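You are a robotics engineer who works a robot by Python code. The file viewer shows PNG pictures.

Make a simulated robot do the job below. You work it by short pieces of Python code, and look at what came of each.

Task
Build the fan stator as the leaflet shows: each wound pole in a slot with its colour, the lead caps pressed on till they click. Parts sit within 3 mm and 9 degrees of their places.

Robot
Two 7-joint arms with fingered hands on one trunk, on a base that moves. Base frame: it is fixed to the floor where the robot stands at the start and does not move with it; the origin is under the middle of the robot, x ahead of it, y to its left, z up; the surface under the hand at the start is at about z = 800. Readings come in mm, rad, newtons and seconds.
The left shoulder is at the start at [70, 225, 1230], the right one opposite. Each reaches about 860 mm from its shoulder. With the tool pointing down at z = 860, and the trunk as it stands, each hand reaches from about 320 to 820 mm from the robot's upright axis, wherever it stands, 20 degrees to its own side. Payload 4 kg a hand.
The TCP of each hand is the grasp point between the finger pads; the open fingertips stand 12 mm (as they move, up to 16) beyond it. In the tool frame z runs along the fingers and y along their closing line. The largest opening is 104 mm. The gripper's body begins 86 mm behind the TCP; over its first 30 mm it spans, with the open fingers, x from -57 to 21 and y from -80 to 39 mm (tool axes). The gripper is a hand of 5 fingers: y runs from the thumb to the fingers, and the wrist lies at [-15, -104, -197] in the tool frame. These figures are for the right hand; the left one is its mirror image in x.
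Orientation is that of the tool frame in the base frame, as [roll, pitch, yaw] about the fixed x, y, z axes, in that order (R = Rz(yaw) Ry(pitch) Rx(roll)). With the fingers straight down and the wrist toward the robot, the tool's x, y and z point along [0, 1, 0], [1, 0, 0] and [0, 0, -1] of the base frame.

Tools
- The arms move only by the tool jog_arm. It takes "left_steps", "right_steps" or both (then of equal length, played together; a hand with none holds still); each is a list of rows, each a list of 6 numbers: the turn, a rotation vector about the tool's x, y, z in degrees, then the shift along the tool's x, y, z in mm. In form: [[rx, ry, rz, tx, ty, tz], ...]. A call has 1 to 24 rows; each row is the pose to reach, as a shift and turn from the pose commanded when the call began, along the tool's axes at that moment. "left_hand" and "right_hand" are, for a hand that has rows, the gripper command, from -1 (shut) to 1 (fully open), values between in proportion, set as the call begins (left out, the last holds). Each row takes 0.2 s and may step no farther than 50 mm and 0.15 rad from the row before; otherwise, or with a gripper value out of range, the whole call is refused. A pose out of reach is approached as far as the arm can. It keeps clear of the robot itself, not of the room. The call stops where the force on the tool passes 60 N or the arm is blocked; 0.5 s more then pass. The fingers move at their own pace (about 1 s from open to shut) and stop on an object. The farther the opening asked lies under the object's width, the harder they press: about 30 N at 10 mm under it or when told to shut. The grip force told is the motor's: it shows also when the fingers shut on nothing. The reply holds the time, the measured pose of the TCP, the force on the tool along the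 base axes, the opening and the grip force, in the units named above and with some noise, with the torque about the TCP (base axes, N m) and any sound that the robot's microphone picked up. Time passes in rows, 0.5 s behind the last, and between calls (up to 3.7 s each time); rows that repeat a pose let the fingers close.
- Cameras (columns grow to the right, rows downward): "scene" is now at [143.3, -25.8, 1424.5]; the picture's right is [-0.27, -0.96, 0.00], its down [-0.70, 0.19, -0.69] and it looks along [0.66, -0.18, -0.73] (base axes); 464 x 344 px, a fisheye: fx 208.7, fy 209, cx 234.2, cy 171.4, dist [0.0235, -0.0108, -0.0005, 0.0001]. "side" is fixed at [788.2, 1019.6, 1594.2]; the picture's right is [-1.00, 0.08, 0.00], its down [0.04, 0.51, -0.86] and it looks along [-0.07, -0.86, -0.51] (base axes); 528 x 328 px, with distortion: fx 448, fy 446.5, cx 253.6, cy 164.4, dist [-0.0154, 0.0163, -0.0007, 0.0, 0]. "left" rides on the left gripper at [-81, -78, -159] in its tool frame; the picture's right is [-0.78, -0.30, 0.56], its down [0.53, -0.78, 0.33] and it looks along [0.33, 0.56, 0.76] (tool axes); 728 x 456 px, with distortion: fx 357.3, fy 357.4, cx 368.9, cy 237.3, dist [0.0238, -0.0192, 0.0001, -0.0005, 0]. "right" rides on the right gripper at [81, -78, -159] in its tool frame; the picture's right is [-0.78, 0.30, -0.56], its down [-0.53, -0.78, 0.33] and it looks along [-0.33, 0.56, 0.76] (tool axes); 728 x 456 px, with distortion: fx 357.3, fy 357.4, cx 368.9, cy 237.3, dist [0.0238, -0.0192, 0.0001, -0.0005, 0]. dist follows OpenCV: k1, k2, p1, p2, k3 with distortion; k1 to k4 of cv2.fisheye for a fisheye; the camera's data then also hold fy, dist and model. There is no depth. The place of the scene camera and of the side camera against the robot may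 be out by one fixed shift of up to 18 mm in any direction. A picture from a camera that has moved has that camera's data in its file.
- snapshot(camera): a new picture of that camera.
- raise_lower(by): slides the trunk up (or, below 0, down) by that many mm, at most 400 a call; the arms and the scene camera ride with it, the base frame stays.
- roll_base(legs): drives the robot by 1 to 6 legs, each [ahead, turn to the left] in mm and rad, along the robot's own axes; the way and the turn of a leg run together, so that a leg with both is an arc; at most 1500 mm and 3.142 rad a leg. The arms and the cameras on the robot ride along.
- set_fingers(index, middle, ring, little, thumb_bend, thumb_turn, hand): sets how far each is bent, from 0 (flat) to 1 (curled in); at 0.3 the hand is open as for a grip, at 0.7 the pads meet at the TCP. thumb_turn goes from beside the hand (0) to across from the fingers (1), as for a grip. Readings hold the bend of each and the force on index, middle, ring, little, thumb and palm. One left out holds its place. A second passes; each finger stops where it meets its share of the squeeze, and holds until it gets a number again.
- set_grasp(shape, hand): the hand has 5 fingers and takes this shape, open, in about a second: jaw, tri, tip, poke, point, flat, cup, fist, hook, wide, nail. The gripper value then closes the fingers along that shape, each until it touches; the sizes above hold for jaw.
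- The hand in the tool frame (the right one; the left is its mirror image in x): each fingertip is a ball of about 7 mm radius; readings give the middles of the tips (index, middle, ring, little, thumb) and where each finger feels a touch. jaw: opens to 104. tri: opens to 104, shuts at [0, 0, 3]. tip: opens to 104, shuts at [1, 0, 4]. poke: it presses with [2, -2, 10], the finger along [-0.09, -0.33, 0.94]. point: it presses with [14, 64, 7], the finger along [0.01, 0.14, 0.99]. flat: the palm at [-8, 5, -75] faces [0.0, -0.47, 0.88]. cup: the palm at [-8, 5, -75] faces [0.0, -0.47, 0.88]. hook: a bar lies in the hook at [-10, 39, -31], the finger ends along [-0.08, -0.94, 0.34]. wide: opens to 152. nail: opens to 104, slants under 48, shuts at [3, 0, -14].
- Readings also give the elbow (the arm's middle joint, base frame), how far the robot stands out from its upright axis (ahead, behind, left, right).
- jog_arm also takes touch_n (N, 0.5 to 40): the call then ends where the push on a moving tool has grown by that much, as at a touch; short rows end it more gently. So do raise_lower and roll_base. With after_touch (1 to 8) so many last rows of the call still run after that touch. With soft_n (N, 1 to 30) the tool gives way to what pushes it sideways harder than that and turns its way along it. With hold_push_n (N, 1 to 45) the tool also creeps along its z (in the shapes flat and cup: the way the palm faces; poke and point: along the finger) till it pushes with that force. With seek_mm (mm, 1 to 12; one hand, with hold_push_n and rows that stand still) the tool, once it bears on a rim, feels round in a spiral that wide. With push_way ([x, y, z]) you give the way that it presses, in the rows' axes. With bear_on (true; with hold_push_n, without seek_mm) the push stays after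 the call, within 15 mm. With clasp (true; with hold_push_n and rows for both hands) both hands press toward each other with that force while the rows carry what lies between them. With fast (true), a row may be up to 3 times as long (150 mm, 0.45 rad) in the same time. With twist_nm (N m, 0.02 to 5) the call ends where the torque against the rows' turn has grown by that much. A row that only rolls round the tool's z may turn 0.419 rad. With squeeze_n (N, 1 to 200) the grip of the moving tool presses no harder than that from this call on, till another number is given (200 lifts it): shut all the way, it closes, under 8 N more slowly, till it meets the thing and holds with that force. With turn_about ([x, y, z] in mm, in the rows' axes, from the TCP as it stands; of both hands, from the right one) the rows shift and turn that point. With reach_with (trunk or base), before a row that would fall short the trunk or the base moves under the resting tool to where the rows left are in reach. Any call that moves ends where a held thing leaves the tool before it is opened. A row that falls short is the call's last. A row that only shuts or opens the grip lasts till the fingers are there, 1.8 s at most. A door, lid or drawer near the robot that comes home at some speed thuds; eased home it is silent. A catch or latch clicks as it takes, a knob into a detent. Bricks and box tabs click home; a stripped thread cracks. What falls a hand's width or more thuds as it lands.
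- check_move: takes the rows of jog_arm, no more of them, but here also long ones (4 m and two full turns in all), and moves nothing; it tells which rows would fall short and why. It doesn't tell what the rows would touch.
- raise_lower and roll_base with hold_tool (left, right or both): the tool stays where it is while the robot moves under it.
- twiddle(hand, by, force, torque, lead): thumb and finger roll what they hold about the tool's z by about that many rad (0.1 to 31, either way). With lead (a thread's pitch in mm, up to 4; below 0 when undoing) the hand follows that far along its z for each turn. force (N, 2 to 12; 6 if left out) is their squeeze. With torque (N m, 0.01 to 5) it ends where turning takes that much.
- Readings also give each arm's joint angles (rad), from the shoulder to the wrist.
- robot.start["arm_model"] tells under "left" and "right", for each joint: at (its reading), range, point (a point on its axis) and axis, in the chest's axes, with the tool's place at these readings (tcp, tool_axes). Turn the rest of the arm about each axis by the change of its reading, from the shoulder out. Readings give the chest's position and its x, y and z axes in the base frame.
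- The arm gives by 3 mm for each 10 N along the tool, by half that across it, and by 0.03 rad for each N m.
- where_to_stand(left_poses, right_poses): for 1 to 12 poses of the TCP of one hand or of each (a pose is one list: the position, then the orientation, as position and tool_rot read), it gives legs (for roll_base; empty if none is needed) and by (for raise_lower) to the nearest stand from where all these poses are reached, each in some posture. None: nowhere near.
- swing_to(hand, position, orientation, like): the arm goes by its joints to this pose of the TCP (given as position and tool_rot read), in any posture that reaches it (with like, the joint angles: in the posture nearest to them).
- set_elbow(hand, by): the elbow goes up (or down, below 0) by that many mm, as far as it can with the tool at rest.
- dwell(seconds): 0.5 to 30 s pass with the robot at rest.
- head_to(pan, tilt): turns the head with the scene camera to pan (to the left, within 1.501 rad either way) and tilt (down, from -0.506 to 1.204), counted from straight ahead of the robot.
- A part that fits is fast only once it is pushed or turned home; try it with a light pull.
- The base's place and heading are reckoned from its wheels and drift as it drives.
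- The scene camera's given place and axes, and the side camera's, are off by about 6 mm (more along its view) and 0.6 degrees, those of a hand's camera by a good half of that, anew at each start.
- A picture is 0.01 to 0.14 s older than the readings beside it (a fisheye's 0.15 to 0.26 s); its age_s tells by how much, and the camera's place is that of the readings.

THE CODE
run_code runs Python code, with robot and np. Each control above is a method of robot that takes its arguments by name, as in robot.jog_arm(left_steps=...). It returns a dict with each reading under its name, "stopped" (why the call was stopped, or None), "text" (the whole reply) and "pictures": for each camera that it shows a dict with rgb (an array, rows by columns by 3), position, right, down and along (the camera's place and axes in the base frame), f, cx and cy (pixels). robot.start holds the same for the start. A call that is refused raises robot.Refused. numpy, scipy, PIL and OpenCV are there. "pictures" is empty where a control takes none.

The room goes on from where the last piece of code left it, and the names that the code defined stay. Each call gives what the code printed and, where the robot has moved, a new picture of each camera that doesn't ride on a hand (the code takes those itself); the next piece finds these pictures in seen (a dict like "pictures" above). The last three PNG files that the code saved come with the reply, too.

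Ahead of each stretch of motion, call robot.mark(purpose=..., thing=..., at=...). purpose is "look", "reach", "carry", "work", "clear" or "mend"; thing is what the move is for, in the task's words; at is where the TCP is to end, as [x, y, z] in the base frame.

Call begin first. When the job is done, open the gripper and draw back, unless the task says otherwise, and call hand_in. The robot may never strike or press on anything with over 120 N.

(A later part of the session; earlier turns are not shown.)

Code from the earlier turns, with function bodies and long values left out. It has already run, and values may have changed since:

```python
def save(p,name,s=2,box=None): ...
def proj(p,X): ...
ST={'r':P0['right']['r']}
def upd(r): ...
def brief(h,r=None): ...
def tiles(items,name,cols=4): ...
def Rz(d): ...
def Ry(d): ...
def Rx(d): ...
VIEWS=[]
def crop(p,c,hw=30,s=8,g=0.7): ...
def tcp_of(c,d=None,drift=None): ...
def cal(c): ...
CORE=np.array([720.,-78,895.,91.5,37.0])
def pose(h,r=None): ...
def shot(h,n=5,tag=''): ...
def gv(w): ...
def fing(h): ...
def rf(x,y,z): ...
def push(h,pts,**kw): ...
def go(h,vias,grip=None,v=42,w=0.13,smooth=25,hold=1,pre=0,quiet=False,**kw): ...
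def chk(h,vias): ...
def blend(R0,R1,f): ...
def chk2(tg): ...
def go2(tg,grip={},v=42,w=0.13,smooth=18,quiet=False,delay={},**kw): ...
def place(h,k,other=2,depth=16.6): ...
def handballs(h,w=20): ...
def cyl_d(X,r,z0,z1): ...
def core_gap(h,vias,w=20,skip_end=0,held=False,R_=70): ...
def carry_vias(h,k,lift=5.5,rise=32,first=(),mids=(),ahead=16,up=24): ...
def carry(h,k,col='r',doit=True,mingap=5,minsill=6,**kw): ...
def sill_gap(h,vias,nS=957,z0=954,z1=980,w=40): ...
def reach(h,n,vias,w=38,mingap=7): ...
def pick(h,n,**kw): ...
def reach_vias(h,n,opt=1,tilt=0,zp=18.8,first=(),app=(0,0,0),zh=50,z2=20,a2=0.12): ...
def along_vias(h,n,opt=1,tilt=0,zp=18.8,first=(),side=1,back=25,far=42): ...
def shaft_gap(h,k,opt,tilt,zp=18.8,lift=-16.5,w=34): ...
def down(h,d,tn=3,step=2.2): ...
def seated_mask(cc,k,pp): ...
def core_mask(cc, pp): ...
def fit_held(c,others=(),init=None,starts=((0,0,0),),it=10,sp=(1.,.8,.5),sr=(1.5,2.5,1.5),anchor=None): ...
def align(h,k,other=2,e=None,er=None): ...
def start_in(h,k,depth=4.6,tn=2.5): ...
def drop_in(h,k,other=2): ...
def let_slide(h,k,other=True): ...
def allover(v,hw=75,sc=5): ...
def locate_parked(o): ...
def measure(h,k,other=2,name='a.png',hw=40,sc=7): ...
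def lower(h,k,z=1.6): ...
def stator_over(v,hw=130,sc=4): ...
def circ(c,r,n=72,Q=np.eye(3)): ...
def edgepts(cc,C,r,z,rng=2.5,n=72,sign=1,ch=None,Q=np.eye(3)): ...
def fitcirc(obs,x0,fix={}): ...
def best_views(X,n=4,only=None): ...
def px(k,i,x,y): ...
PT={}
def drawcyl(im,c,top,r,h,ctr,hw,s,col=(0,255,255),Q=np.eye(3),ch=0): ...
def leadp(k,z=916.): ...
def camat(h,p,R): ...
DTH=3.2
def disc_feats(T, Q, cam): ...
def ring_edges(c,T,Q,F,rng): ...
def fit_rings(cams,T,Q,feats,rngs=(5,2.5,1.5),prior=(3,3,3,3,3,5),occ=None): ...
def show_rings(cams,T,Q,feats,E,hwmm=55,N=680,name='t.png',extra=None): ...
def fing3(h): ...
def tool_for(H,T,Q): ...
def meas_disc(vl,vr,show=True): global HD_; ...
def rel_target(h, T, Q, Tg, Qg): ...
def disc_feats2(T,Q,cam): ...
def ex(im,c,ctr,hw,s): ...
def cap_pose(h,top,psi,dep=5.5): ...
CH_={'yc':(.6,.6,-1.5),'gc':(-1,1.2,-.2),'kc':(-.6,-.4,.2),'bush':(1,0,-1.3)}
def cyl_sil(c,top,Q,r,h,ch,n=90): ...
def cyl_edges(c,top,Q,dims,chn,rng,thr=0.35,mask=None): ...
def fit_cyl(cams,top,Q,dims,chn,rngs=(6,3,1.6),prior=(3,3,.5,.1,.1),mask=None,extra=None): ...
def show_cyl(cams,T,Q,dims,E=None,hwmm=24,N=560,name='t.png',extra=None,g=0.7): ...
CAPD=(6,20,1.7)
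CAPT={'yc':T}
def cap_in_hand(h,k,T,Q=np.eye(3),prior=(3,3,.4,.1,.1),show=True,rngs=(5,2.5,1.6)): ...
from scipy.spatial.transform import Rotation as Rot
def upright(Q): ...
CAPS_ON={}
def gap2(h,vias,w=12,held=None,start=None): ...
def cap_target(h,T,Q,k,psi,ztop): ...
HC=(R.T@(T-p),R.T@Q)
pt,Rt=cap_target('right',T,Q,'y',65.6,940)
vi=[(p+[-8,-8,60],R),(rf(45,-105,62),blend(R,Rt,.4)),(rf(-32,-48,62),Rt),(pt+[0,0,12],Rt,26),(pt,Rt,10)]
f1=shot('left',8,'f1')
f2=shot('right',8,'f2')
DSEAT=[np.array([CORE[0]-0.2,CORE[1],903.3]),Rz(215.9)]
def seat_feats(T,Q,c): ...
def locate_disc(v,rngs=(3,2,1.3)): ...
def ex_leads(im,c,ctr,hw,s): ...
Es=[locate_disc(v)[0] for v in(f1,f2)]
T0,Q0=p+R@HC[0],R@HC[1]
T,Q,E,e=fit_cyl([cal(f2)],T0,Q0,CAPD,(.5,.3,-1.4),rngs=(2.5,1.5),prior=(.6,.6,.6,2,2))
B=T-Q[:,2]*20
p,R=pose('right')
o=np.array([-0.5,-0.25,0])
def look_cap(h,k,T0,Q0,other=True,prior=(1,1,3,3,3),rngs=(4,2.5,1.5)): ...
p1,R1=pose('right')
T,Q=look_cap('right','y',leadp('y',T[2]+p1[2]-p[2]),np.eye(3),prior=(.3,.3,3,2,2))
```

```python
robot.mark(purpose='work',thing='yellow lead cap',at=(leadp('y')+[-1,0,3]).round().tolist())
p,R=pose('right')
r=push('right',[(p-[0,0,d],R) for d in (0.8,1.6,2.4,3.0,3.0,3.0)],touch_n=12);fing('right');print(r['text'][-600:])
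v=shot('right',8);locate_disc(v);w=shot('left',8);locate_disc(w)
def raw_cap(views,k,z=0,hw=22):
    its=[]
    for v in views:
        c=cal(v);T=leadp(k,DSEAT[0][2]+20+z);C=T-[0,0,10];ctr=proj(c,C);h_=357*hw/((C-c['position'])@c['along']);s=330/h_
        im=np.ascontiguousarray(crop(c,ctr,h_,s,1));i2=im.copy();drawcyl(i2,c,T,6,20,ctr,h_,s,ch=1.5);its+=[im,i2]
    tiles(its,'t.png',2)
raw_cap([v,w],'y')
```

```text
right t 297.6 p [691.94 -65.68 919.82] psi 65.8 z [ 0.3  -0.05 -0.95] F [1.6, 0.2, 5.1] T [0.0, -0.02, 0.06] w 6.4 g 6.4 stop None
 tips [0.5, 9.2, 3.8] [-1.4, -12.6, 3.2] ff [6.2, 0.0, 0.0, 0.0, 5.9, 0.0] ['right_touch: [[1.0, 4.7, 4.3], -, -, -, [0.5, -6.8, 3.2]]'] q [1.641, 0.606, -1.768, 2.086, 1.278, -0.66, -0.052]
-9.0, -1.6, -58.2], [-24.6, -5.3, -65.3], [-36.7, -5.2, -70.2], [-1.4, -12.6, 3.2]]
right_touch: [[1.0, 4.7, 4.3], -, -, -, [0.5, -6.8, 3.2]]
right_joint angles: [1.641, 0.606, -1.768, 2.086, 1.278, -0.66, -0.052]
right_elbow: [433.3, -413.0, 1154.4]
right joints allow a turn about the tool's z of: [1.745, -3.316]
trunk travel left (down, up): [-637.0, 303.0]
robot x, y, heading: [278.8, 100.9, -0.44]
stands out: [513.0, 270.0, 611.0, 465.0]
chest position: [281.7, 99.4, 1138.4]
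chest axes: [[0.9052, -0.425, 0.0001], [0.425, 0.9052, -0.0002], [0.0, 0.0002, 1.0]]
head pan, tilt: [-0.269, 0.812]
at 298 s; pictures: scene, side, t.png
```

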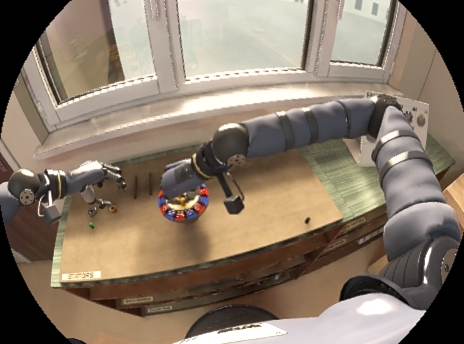

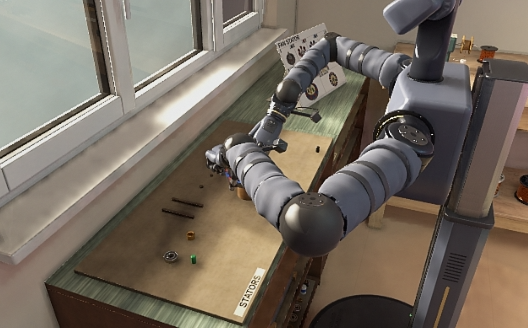

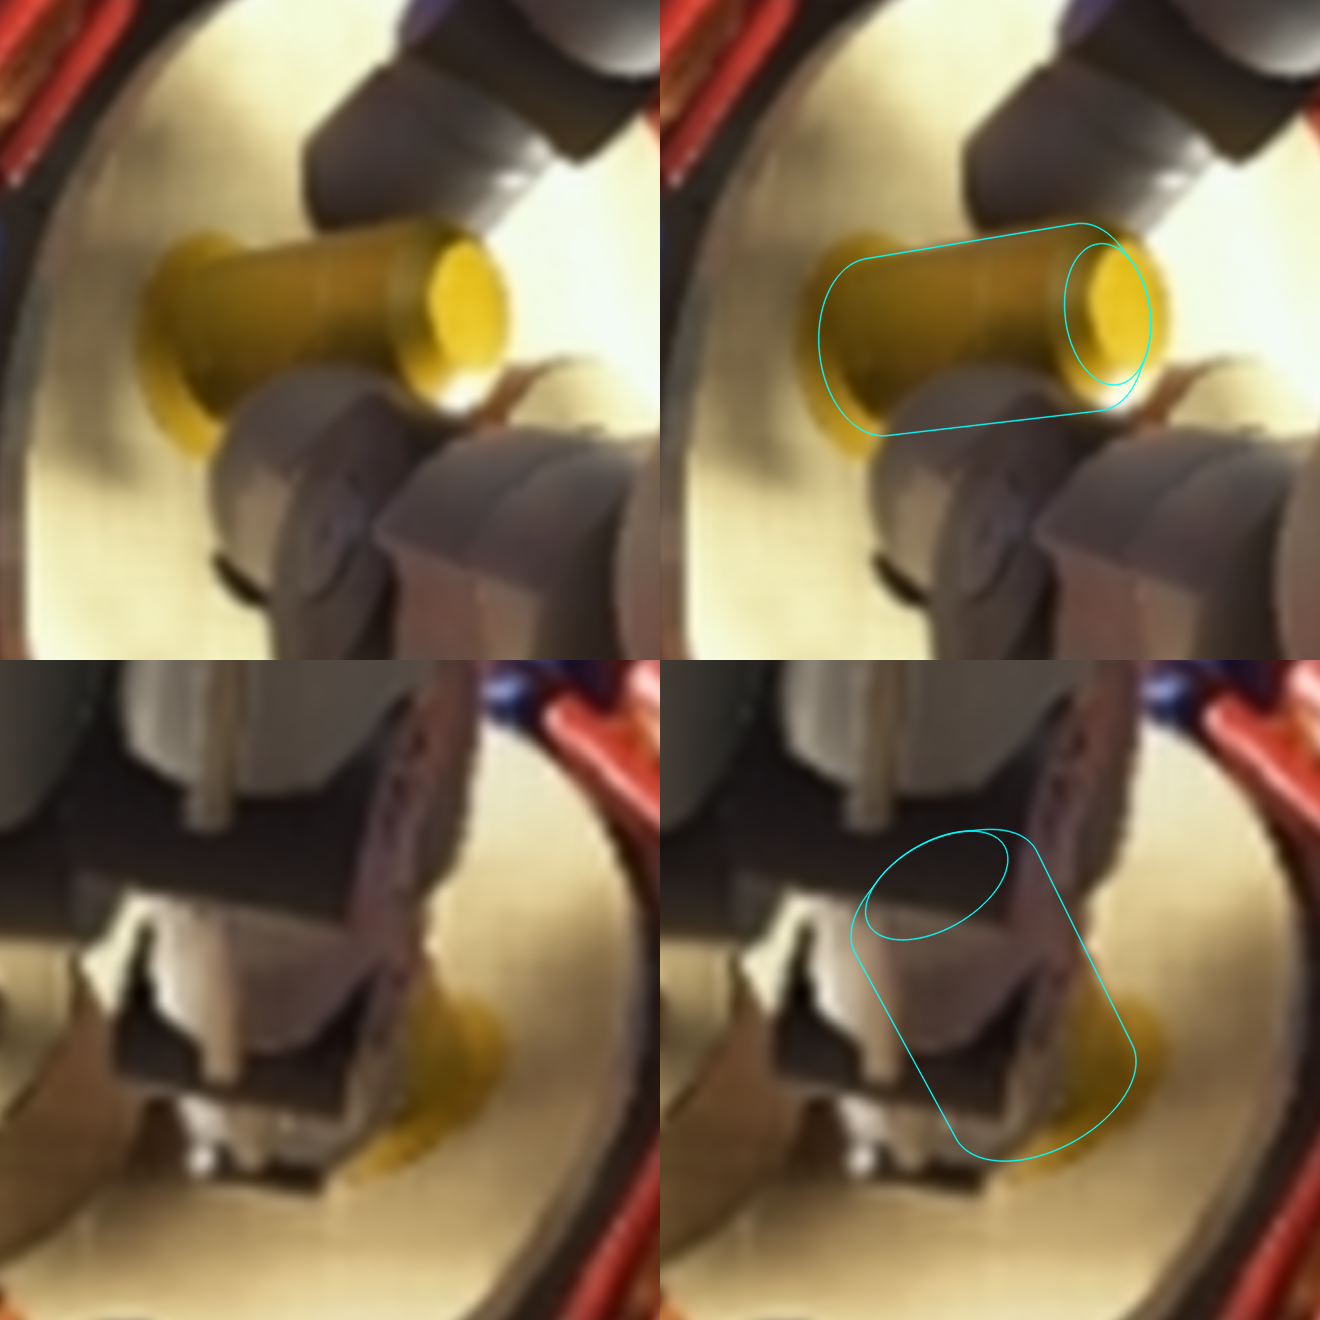

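```python
p,R=pose('right')
r=push('right',[(p-[0,0,d],R) for d in (0.3,1.2,2.2,3.2,4.0,4.0,4.0)],grip=-1,squeeze_n=9,touch_n=14);fing('right');print([l for l in r['text'].split('\n') if ':' not in l or 'heard' in l or 'micro' in l], [k for k in r if k not in('pictures',)][-8:])
v=shot('right',8);locate_disc(v);w=shot('left',8);locate_disc(w);raw_cap([v,w],'y')
```

```text
right t 299.2 p [692.86 -65.58 917.22] psi 65.7 z [ 0.3  -0.05 -0.95] F [1.7, -1.3, 10.3] T [-0.04, 0.0, 0.01] w 7.1 g 8.8 stop None
 tips [1.8, 9.3, 4.8] [-1.3, -12.3, 3.3] ff [9.2, 0.0, 0.0, 0.0, 9.7, 0.0] ['right_touch: [[1.1, 5.2, 4.9], -, -, -, [0.2, -7.6, 3.0]]'] q [1.634, 0.607, -1.77, 2.086, 1.264, -0.654, -0.049]
['heard: snap'] ["right joints allow a turn about the tool's z of", 'trunk travel left (down, up)', 'robot x, y, heading', 'stands out', 'chest position', 'chest axes', 'head pan, tilt', 'heard']
at 299 s; pictures: scene, side, t.png
```

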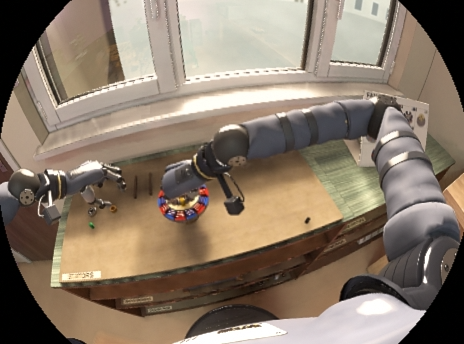

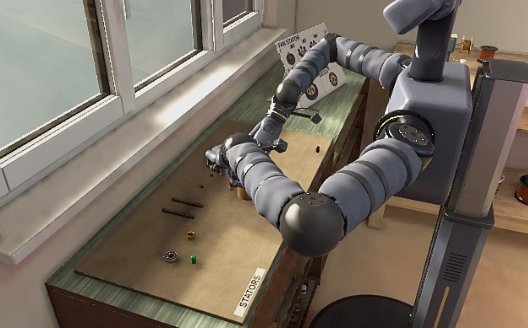

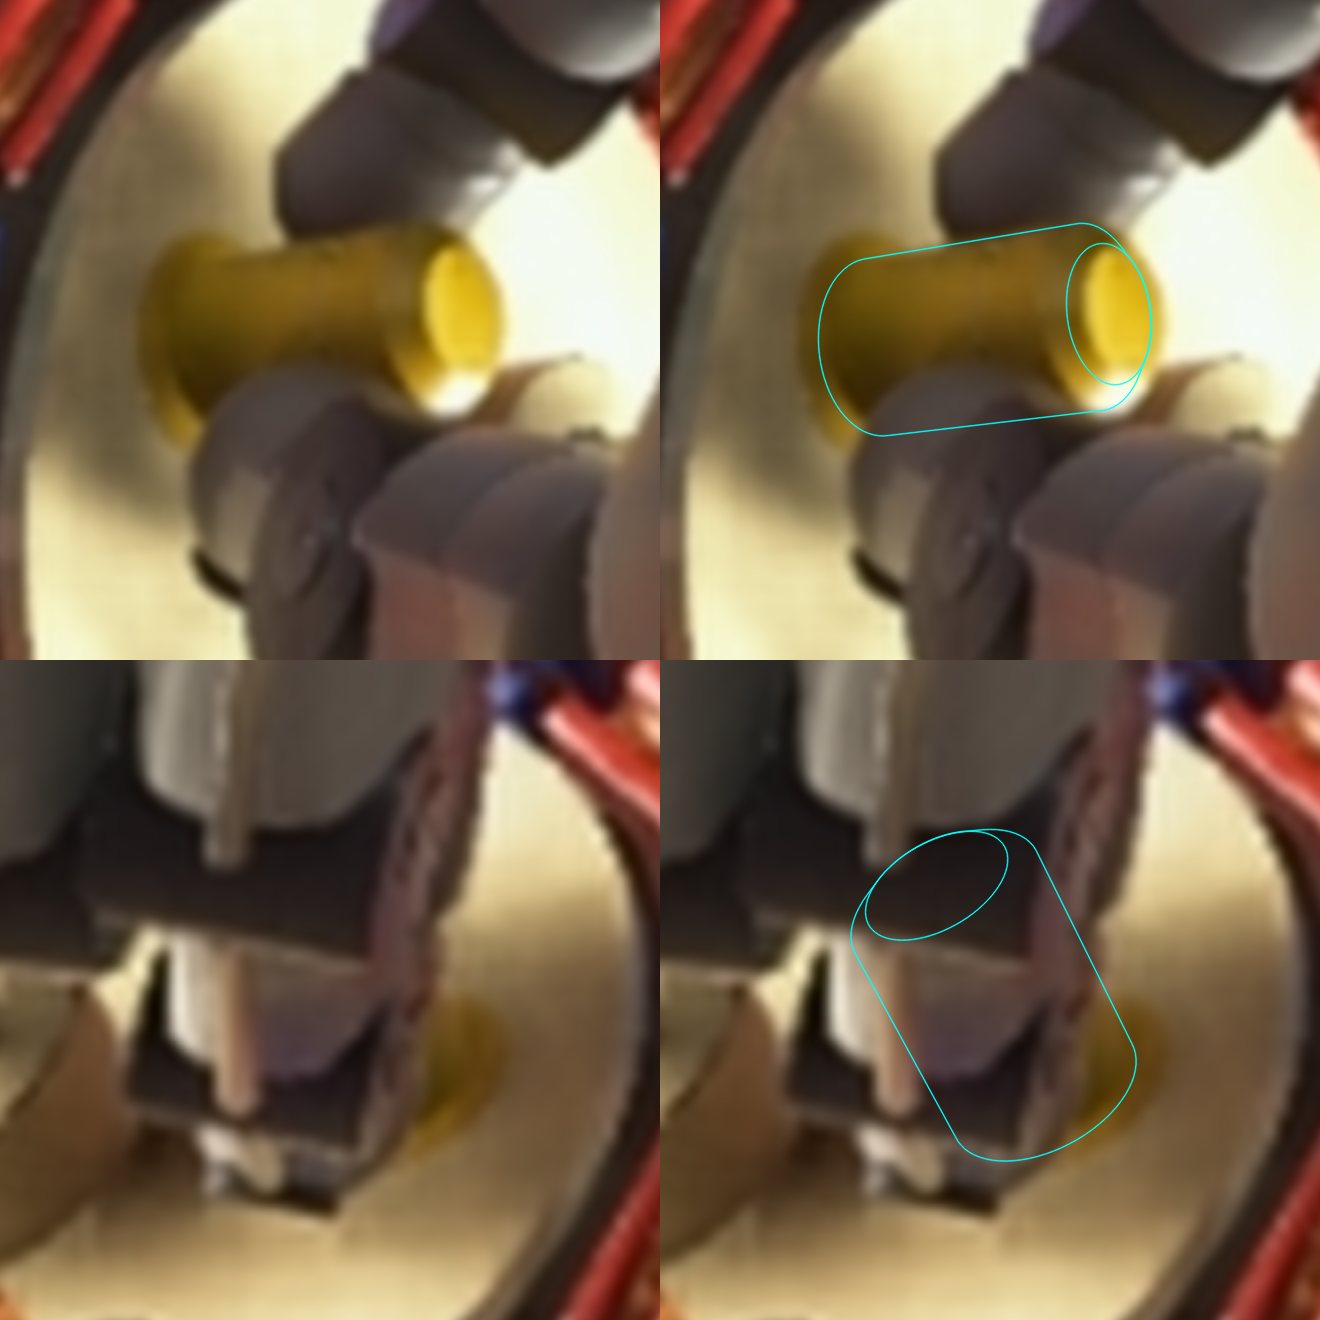

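```python
_brief=brief
def brief(h,r=None):
    _brief(h,r);r=r or ST['r']
    if r.get('heard'):print('  HEARD',r['heard'])
p,R=pose('right')
r=push('right',[(p+[0,0,d],R) for d in (1.8,3.4,4.4,4.4,4.4)],squeeze_n=6);fing('right')
v=shot('right',8);locate_disc(v);raw_cap([v],'y',1.2)
```

```text
right t 300.5 p [693.02 -67.   919.11] psi 65.8 z [ 0.3  -0.05 -0.95] F [2.7, -0.5, 3.8] T [-0.02, -0.01, 0.0] w 7.6 g 6.2 stop None
 tips [0.6, 9.8, 4.4] [0.6, -12.7, 2.6] ff [7.0, 0.1, 0.1, 0.0, 6.2, 0.0] ['right_touch: [[0.9, 4.9, 3.5], -, -, -, [1.1, -7.1, 2.5]]'] q [1.644, 0.606, -1.784, 2.082, 1.272, -0.648, -0.051]
at 301 s; pictures: scene, side, t.png
```

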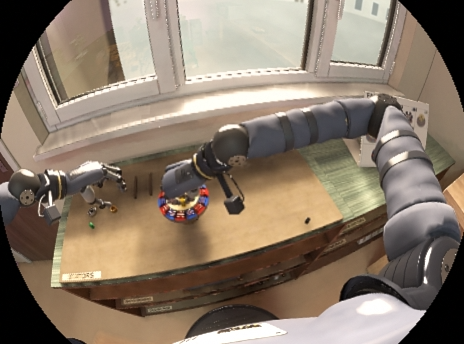

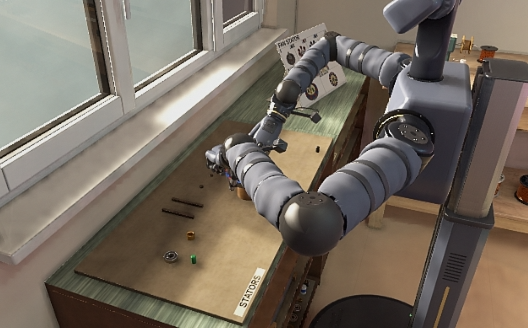

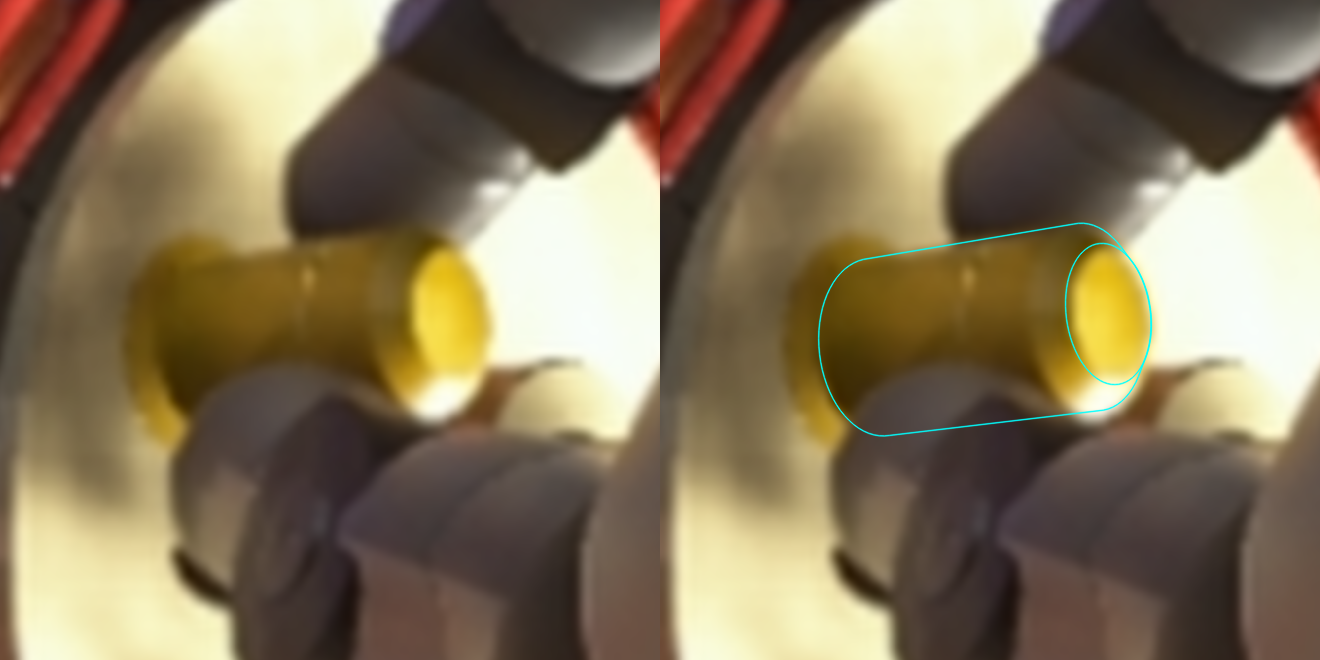

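```python
p,R=pose('right')
r=push('right',[(p+[0.3,0,d],R) for d in (1.8,3.2,3.2,3.2)]);fing('right')
v=shot('right',8);locate_disc(v);raw_cap([v],'y',1.2)
```

```text
right t 301.4 p [693.85 -66.42 920.52] psi 65.7 z [ 0.3  -0.05 -0.95] F [1.5, -0.6, -1.1] T [-0.02, 0.0, 0.02] w 7.1 g 6.1 stop None
 tips [0.6, 9.8, 4.4] [0.4, -11.3, 3.0] ff [6.3, 0.1, 0.1, 0.1, 5.4, 0.0] ['right_touch: [[0.9, 5.0, 4.2], -, -, -, [0.8, -7.4, 2.9]]'] q [1.648, 0.604, -1.78, 2.084, 1.281, -0.653, -0.052]
at 301 s; pictures: scene, side, t.png
```

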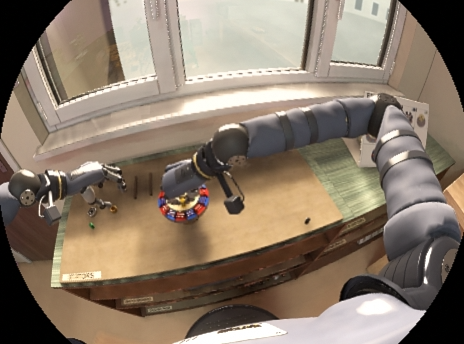

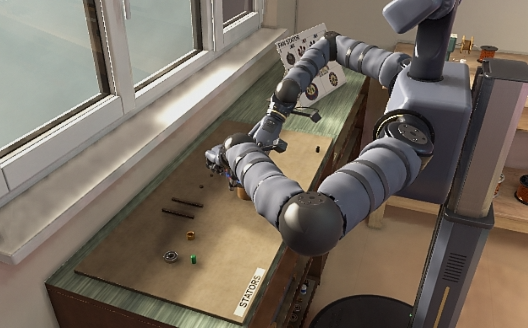

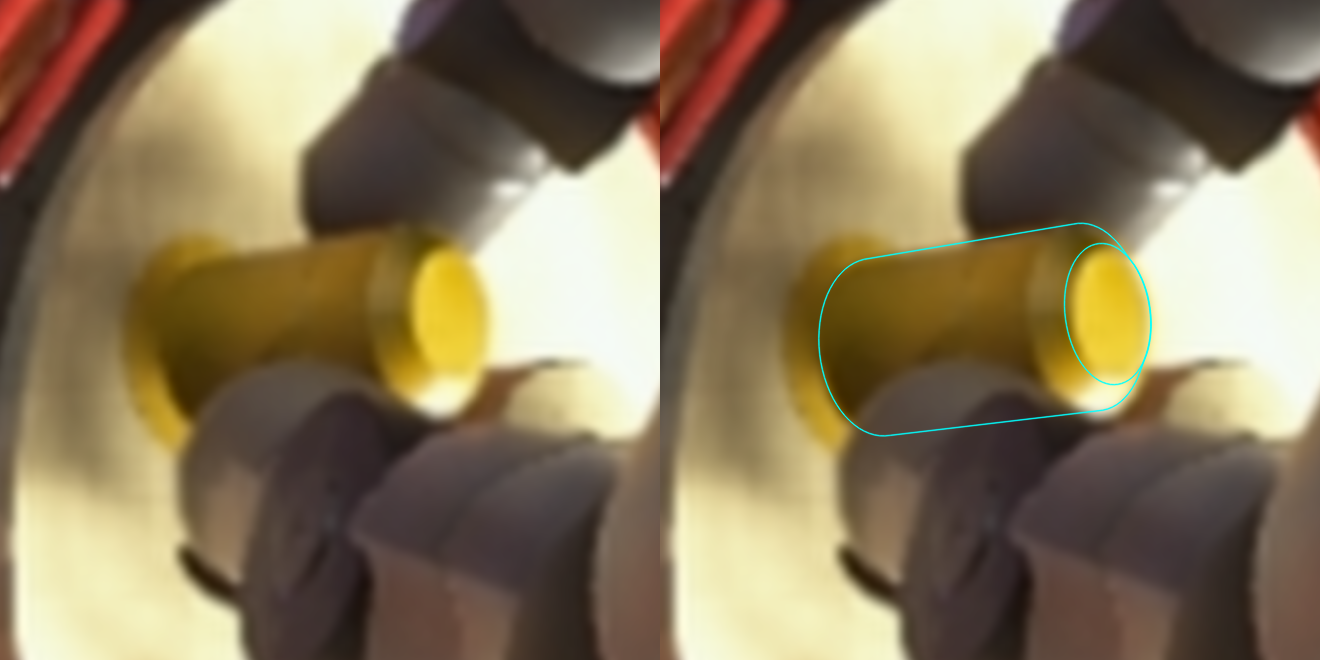

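```python
p,R=pose('right')
r=push('right',[(p+[0.2,0,1.5],R)]*3);fing('right')
v=shot('right',8);locate_disc(v);raw_cap([v],'y',1.2)
CAPS_ON['y']=924.5
# plan: green cap with the left hand
pgr,Rgr=cap_pose('left',[*PT['gc'][:2],832.4],-62,6.5)
for psi in(-54,-44,-34,-24):
    q,Rq=cap_pose('left',leadp('g',924.5),psi,6.5);print('green',psi,[gap2('left',[(q,Rq)],w=w,start=(q+[0,0,24],Rq)) for w in(12,22)])
for psi in(6,-4,-14,-24,-34):
    q,Rq=cap_pose('right',leadp('k',924.5),psi,6.5);print('black',psi,[gap2('right',[(q,Rq)],w=w,start=(q+[0,0,24],Rq)) for w in(12,22)])
```

```text
right t 302.2 p [693.1  -66.58 920.73] psi 65.7 z [ 0.3  -0.05 -0.95] F [2.8, -0.2, -3.7] T [-0.01, -0.03, -0.01] w 6.6 g 6.0 stop None
 tips [0.6, 9.8, 4.4] [1.0, -13.0, 2.8] ff [5.9, 0.1, 0.0, 0.0, 4.5, 0.1] ['right_touch: [[0.2, 5.3, 3.8], -, -, -, [0.8, -6.4, 2.9]]'] q [1.649, 0.604, -1.778, 2.084, 1.283, -0.653, -0.052]
green -54 [[10, 5, 3, 2], [8, 3, 1, 1]]
green -44 [[12, 7, 3, 2], [10, 5, 4, 4]]
green -34 [[13, 9, 3, 2], [13, 8, 7, 5]]
green -24 [[11, 9, 3, 2], [11, 11, 6, 5]]
black 6 [[10, 5, 3, 2], [8, 2, 1, 1]]
black -4 [[11, 7, 3, 2], [10, 5, 4, 4]]
black -14 [[13, 9, 3, 2], [13, 8, 7, 5]]
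black -24 [[11, 9, 3, 2], [11, 11, 6, 5]]
black -34 [[9, 9, 3, 2], [8, 8, 3, 2]]
at 302 s; pictures: scene, side, t.png
```

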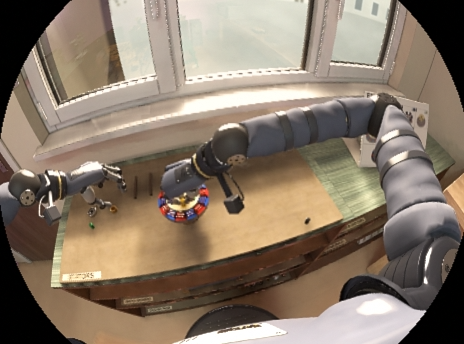

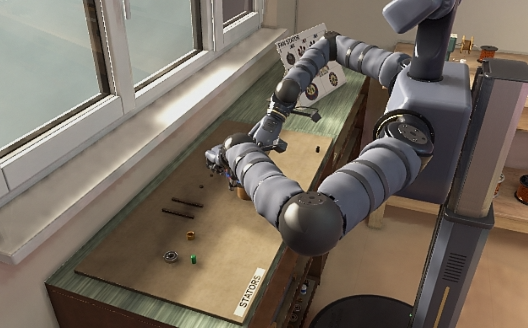

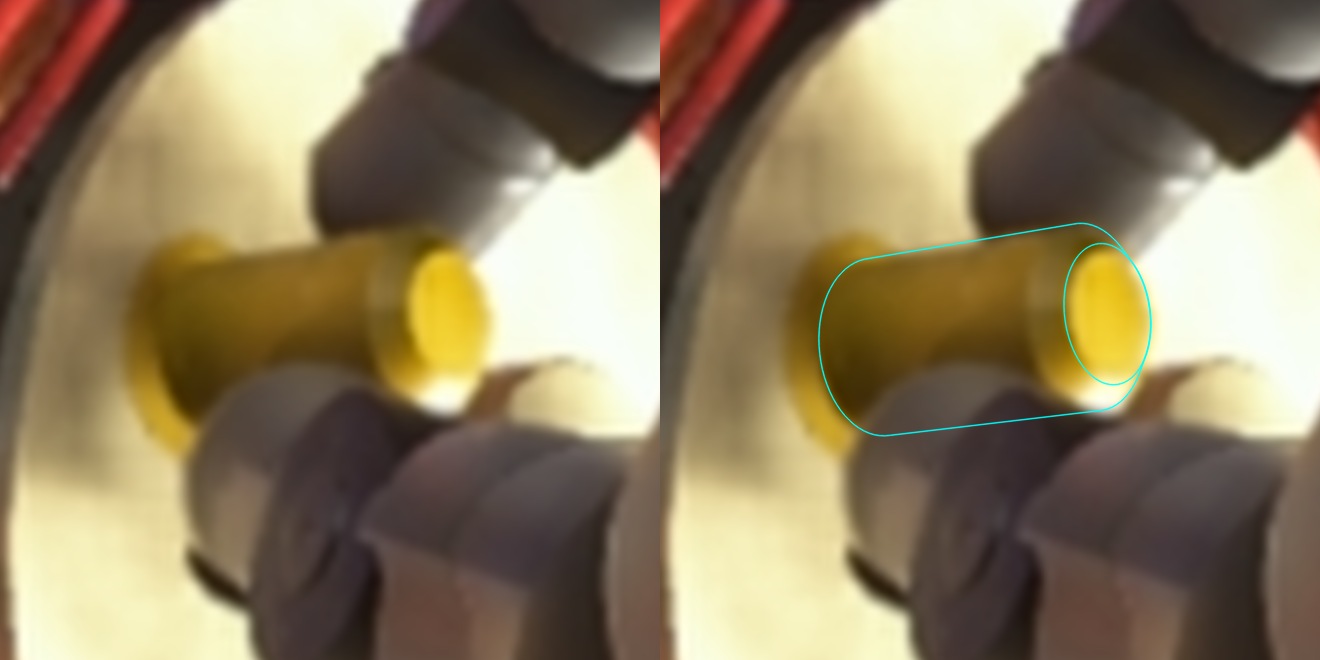

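```python
p,R=pose('right')
pk,Rk=cap_pose('right',[*PT['kc'][:2],832.4],5,6.5)
pgr,Rgr=cap_pose('left',[*PT['gc'][:2],832.4],-50,6.5)
vr=[(p+[0,0,24],R,13),(p+[-22,-22,42],R),(pk+[30,40,90],blend(R,Rk,.85)),(pk+[0,0,30],Rk,24)]
vl=[(pgr+[-14,-20,75],Rgr),(pgr+[0,0,30],Rgr,24)]
print(gap2('right',vr,w=25));print(chk2({'right':vr+[(pk,Rk)],'left':vl+[(pgr,Rgr)]}),sill_gap('left',vl))
qk,Rqk=cap_pose('right',leadp('k',924.5),-18,6.5);qg,Rqg=cap_pose('left',leadp('g',924.5),-30,6.5)
print(chk('right',[(qk+[-20,0,40],Rqk),(qk,Rqk)]));print(chk('left',[(rf(-45,90,70),Rqg),(qg+[0,0,40],Rqg),(qg,Rqg)]))
```

```text
[4, 6, 13, 18, 24, 28, 32, 37, 45, 44, 44, 47, 52, 58, 66, 73, 81, 89, 98, 108, 117, 128, 138, 149, 159, 170, 180, 191, 202, 215, 226, 230]
right hand would fall short: row 7, 8, 9, 10, 11, 12, 13, 14 (row 7: joint 4 at its end (1 is at the shoulder); short by 15.0 mm and 0.052 rad; the last pose is in reach with the trunk moved by 50.0 mm; with reach_with the robot looks for a place from which the rows are in reach) 212
every row is in reach
left hand would fall short: row 10, 11 (row 10: the arm would meet the other arm; short by 22.0 mm and 0.0 rad; the last pose is in reach with the trunk moved by -150.0 mm; with reach_with the robot looks for a place from which the rows are in reach)
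at 302 s; pictures: scene, side
```

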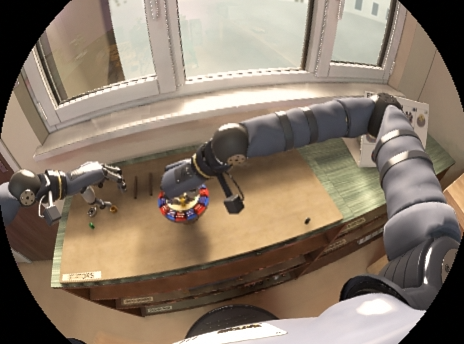

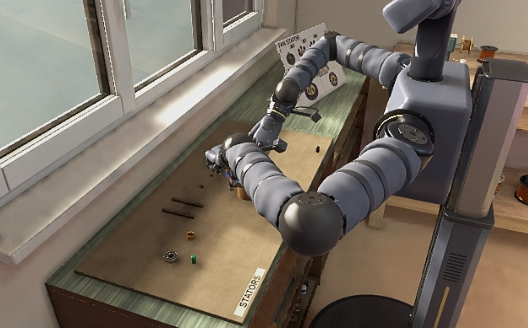

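```python
for psi in(25,40,55,70,-60,-90):
    pk,Rk=cap_pose('right',[*PT['kc'][:2],832.4],psi,6.5)
    vr=[(p+[0,0,24],R,13),(p+[-18,-25,42],R),(pk+[50,30,70],blend(R,Rk,.85)),(pk+[0,0,30],Rk,24)]
    print(psi,chk('right',vr+[(pk,Rk)])[:170])
```

```text
25 every row is in reach
40 every row is in reach
55 every row is in reach
70 every row is in reach
-60 right hand would fall short: row 10, 11, 12, 13, 14, 15, 16, 17, 18, 19, 20, 21 (row 10: joint 4 at its end (1 is at the shoulder); short by 7.0 mm and 0.035 rad; another
-90 right hand would fall short: row 11, 12, 13, 14 (row 11: joint 4 at its end (1 is at the shoulder); short by 7.0 mm and 0.052 rad; another posture of the arm reaches the 
at 302 s; pictures: scene, side
```

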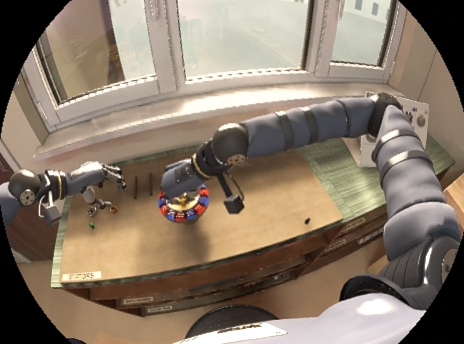

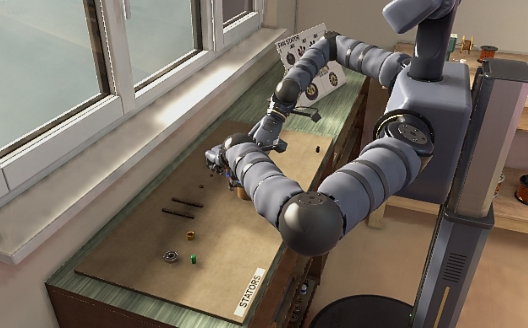

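```python
pk,Rk=cap_pose('right',[*PT['kc'][:2],832.4],40,6.5)
robot.mark(purpose='reach',thing='green lead cap',at=pgr.round().tolist())
upd(robot.set_grasp(shape='tip',hand='left'))
p,R=pose('right')
vr=[(p+[0,0,24],R,13),(p+[-18,-25,42],R),(pk+[50,30,70],blend(R,Rk,.85)),(pk+[0,0,30],Rk,24)]
r=go2({'left':vl,'right':vr},{'right':gv(25),'left':gv(27)},delay={'right':2},smooth=14)
fing('left');fing('right')
g1=shot('left',6);c=cal(g1);T,Q,E,e=fit_cyl([c],[*PT['gc'][:2],832.8],np.eye(3),CAPD,CH_['gc'],prior=(3,3,.3,.1,.1));print(T,e);show_cyl([c],T,Q,CAPD,E);CAPT['gc']=T
save(g1,'b1.png',2)
```

```text
left t 307.6 p [874.81 205.97 860.75] psi -50.3 z [ 0.2   0.17 -0.96] F [0.4, 0.4, -0.3] T [0.0, 0.0, 0.0] w 30.1 g 0.1 stop None
right t 307.6 p [ 465.01 -315.97  861.42] psi 39.8 z [ 0.17 -0.2  -0.97] F [-0.3, 0.2, 0.2] T [-0.02, 0.0, 0.02] w 23.9 g 0.0 stop None
 tips [-1.6, 20.5, 4.1] [-0.5, -21.4, 2.7] ff [0.0, 0.0, 0.0, 0.0, 0.0, 0.0] [] q [1.789, 1.372, -2.105, 2.115, 0.864, -0.782, 0.534]
 tips [0.1, 19.7, 4.4] [0.0, -20.5, 3.3] ff [0.1, 0.0, 0.0, 0.1, 0.1, 0.1] [] q [1.529, 1.772, -1.895, 2.428, 1.419, -0.644, -0.606]
[875.74 207.61 832.97] (np.float64(-0.23), np.float64(0.24))
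at 308 s; pictures: scene, side, t.png, b1.png
```

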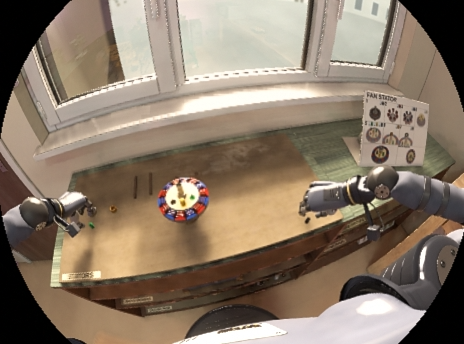

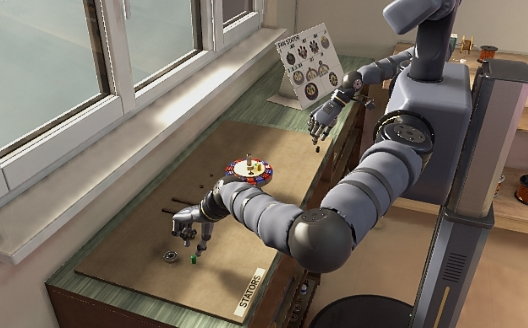

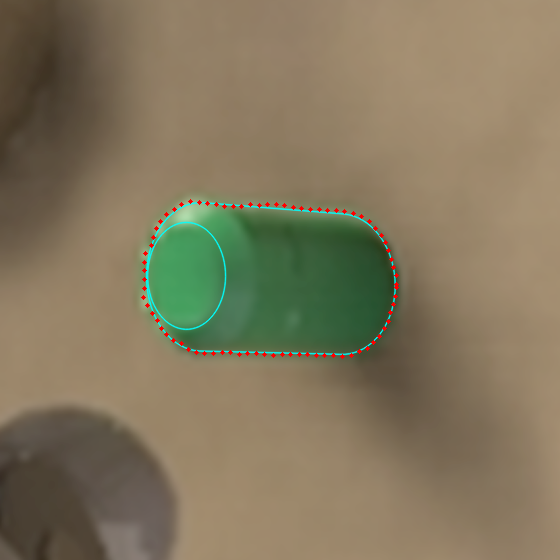

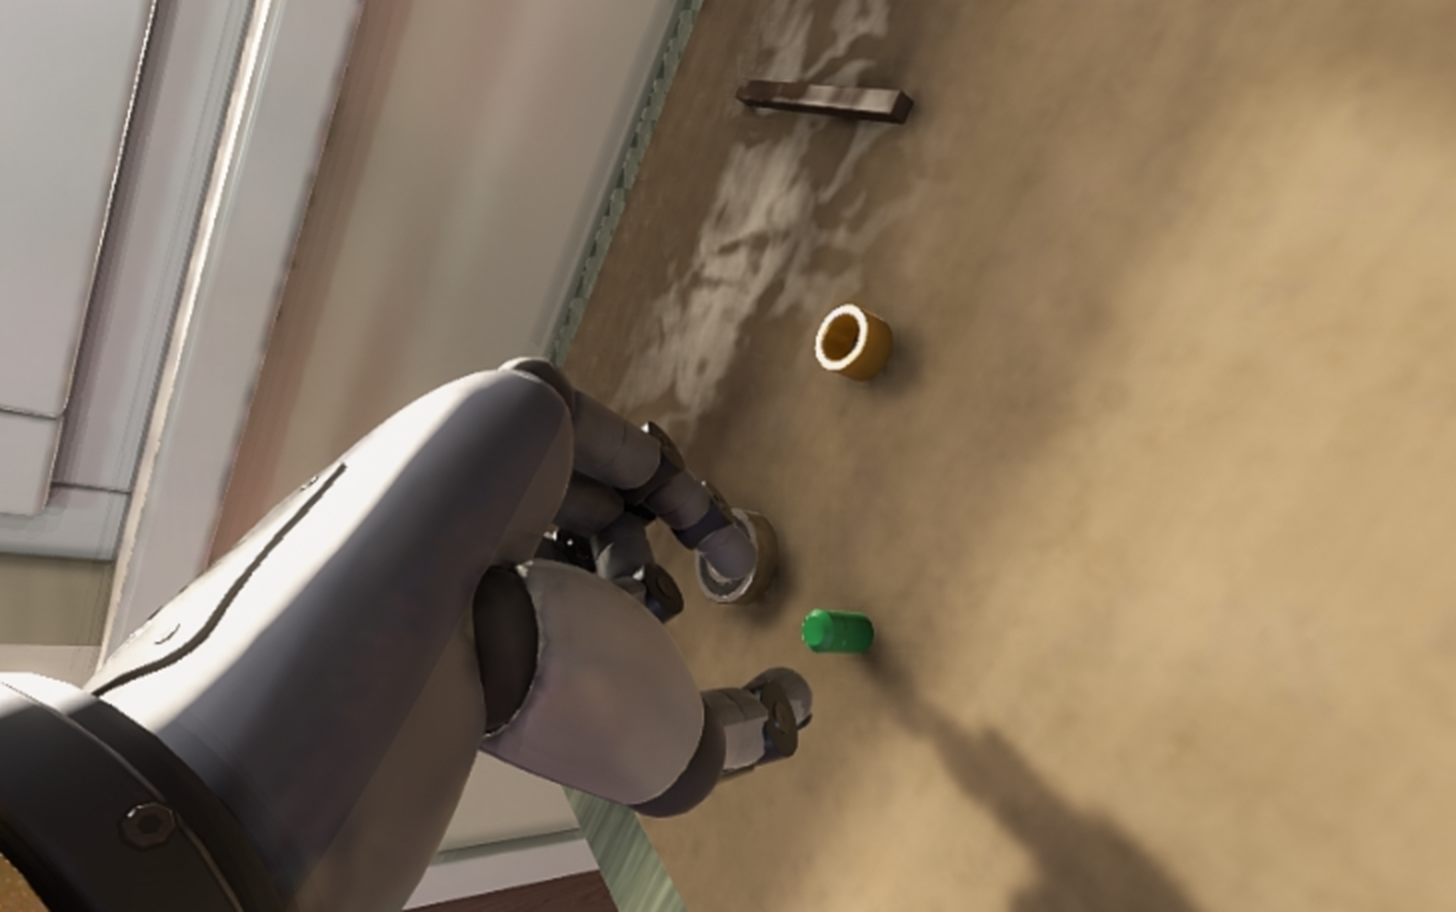

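```python
PIN=np.array([0,-0.7,3.4]);LEAN={'right':Ry(-15)@Rx(-3.5),'left':Ry(15)@Rx(-3.5)}
pg,Rg=cap_pose('left',T,-50,6.2);pg=pg+Rg@[0.5,0,0]
r=go('left',[(pg+[0,0,16],Rg,14),(pg,Rg,8)],smooth=6,hold=2)
T,Q=cap_in_hand('left','gc',T);fing('left')
```

```text
left t 309.0 p [874.28 206.33 828.79] psi -50.9 z [ 0.23  0.12 -0.96] F [-0.5, 0.7, 0.1] T [0.02, 0.0, 0.0] w 30.1 g 0.1 stop None
top [873.47 206.3  833.17] grip pt in tool [-1.17 -0.61  1.86] tilt [0. 0.] (np.float64(-0.08), np.float64(0.19))
 tips [-1.6, 20.5, 4.1] [-0.5, -21.4, 2.7] ff [0.0, 0.1, 0.1, 0.1, 0.0, 0.0] [] q [1.696, 1.381, -2.131, 2.096, 0.675, -0.658, 0.661]
at 309 s; pictures: scene, side, t.png
```

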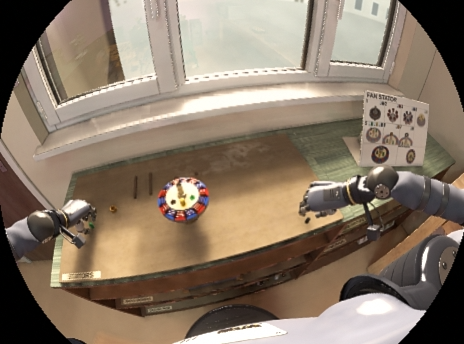

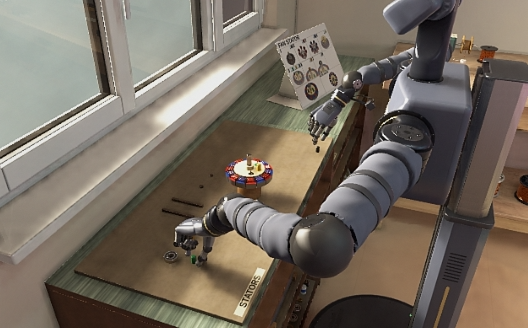

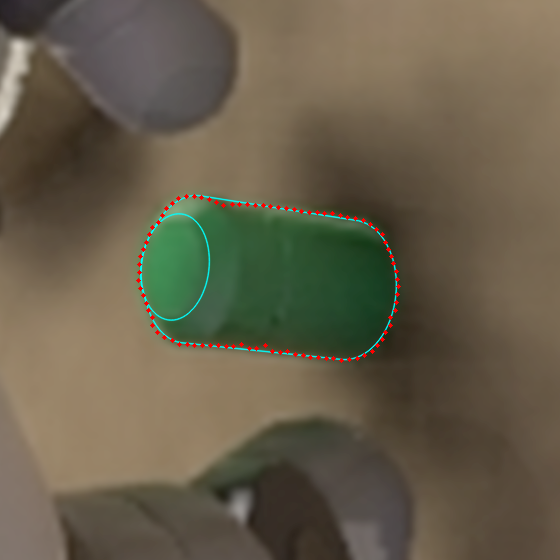

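```python
p,R=pose('left');q=p+[0,0,1.1]+R@[-0.6,0,0];r=push('left',[(q,R)]*3,grip=-1,squeeze_n=6);fing('left')
robot.mark(purpose='carry',thing='green lead cap',at=(leadp('g')+[0,0,5]).round().tolist())
p,R=pose('left');r=go('left',[(p+[0,0,24],R,11)],pre=1,hold=0);fing('left');p1,R1=pose('left')
T,Q=cap_in_hand('left','gc',T+p1-p,prior=(2,2,1,6,6))
def touches(h,n=8):
    o=[]
    for i in range(n):
        r=robot.snapshot(camera='side');t=r['text']
        for l in t.split('\n'):
            if l.startswith(h+'_touch'):o.append(eval(l.split(':',1)[1].replace('-,','None,').replace(' -]',' None]')))
    return o
print(touches('left',3))
```

```text
left t 310.1 p [873.88 205.92 831.15] psi -50.9 z [ 0.23  0.12 -0.96] F [0.2, -0.6, -0.5] T [-0.02, 0.0, -0.02] w 10.3 g 1.5 stop None
 tips [-0.8, 12.8, 3.7] [-0.2, -12.3, 3.1] ff [0.8, 0.0, 0.0, 0.0, 0.7, 0.1] ['left_touch: [[-1.0, 7.0, 4.0], -, -, -, [-0.5, -5.1, 4.0]]'] q [1.696, 1.381, -2.129, 2.1, 0.675, -0.661, 0.663]
left t 311.4 p [873.59 205.6  853.7 ] psi -50.9 z [ 0.23  0.12 -0.96] F [-0.4, -1.2, -0.1] T [0.05, 0.02, 0.0] w 7.6 g 6.1 stop None
 tips [-0.7, 11.6, 3.6] [-0.4, -9.9, 2.0] ff [5.7, 0.0, 0.0, 0.1, 5.7, 0.1] ['left_touch: [[-0.9, 7.2, 3.9], -, -, -, [-0.2, -3.9, 2.8]]'] q [1.747, 1.407, -2.101, 2.126, 0.777, -0.707, 0.579]
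top [874.36 204.97 856.11] grip pt in tool [-1.44  0.89  3.87] tilt [3.3 4.2] (np.float64(0.01), np.float64(0.16))
[]
at 311 s; pictures: scene, side, t.png
```

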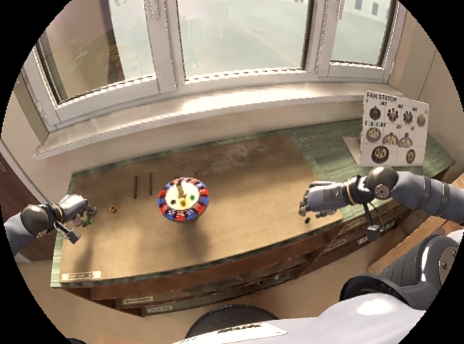

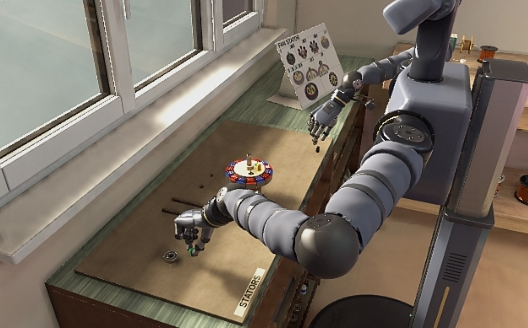

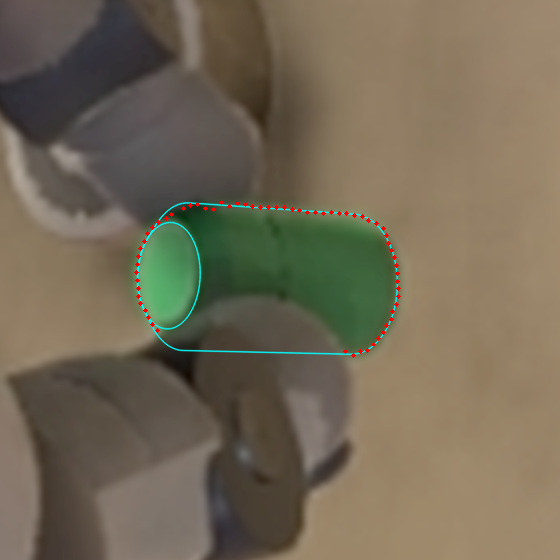

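```python
def touch_mid(h,r=None):
    r=r or ST['r'];l=[l for l in r['text'].split('\n') if l.startswith(h+'_touch')][0];a=eval(l.split(':',1)[1].replace('-,','None,').replace(' -]',' None]'));return (np.array(a[0])+np.array(a[4]))/2
TM=[touch_mid('left')]
def axis_con(p,R,m,sig=0.45):
    X=p+R@m
    def f(T,Q):d=Q.T@(X-T);return d[:2]/sig
    return f
v=VIEWS[-1];p,R=pose('left')
T,Q,E,e=fit_cyl([cal(v)],T,Q,CAPD,CH_['gc'],rngs=(2,1.5),prior=(2,2,2,4,4),extra=axis_con(p,R,np.mean(TM,0)));print(R.T@(T-Q[:,2]*6.5-p),Q[:2,2]*57.3,e)
HC=(R.T@(T-p),R.T@Q)
pt,Rt=cap_target('left',T,Q,'g',-30,941.5)
held=np.array([[*(HC[0]-HC[1][:,2]*d),6] for d in(5,14)])
vi=[(p+[-14,-22,60],R),(rf(-15,115,82),blend(R,Rt,.8)),(pt+[-6,2,38],Rt),(pt+[0,0,12],Rt,22),(pt,Rt,10)]
print(gap2('left',vi,held=held),chk('left',vi+[(pt-[0,0,22],Rt)]))
print('final',gap2('left',[(pt-[0,0,19],Rt)],start=(pt,Rt)),gap2('left',[(pt-[0,0,17],Rt)],w=24,start=(pt,Rt)))
```

```text
[-1.01  1.33  4.69] [4.63 4.25] (np.float64(0.01), np.float64(0.15))
[195, 196, 198, 200, 202, 200, 194, 185, 176, 167, 158, 150, 141, 133, 124, 117, 109, 102, 94, 87, 81, 76, 71, 66, 62, 59, 54, 44, 35, 26, 19, 15, 16, 20, 19, 12, 9, 6] every row is in reach
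final [10, 7, 3, 2] [10, 8, 5]
at 311 s; pictures: scene, side
```

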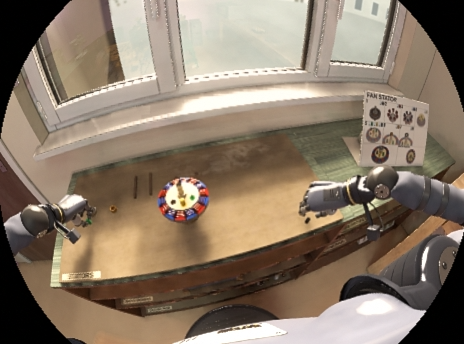

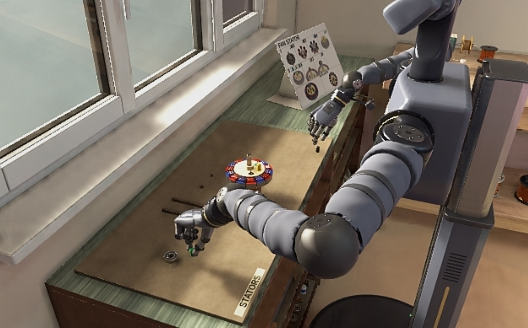

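```python
r=go('left',vi,hold=2);fing('left');TM.append(touch_mid('left'))
def meas_cap(h,k,HC,chn):
    v=shot(h,8);E0=locate_disc(v);p,R=tcp_of(v);T0,Q0=p+R@HC[0],R@HC[1]
    T,Q,E,e=fit_cyl([cal(v)],T0,Q0,CAPD,chn,rngs=(2.5,1.5),prior=(.8,.8,.8,2,2),extra=axis_con(p,R,np.mean(TM,0)));B=T-Q[:,2]*20
    print('d',v['d'],v['dfit'],'pred bottom',T0-Q0[:,2]*20-leadp(k),'bottom',B-leadp(k),'tilt',Q[:2,2]*57.3,e)
    show_cyl([cal(v)],T,Q,CAPD,E,26,680,extra=ex_leads,g=1);show_rings([cal(v)],*DSEAT,seat_feats,E0,50,name='t2.png',extra=ex_leads)
    return T,Q,B,v
T,Q,B,v=meas_cap('left','g',HC,(-1.2,.5,-.3))
w=shot('right',6);save(w,'b2.png',2)
```

```text
left t 314.7 p [694.3  -96.56 940.38] psi -30.1 z [ 0.22  0.29 -0.93] F [0.0, 0.3, -0.3] T [0.0, -0.01, 0.02] w 7.2 g 5.3 stop None
 tips [-0.7, 11.6, 3.6] [-0.4, -11.2, 3.4] ff [5.5, 0.0, 0.0, 0.0, 5.5, 0.0] ['left_touch: [[-0.9, 6.7, 4.4], -, -, -, [-1.3, -4.8, 2.5]]'] q [1.812, 0.113, -1.834, 1.981, 1.072, -1.723, 1.665]
d [ 0.66  0.58 -0.31  0.08  0.02 -0.05] 0.14266554335199286 pred bottom [-0.07  0.37  5.91] bottom [-0.27  0.71  5.5 ] tilt [-0.03 -1.38] (np.float64(0.07), np.float64(0.13))
at 315 s; pictures: scene, side, t.png, t2.png, b2.png
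```

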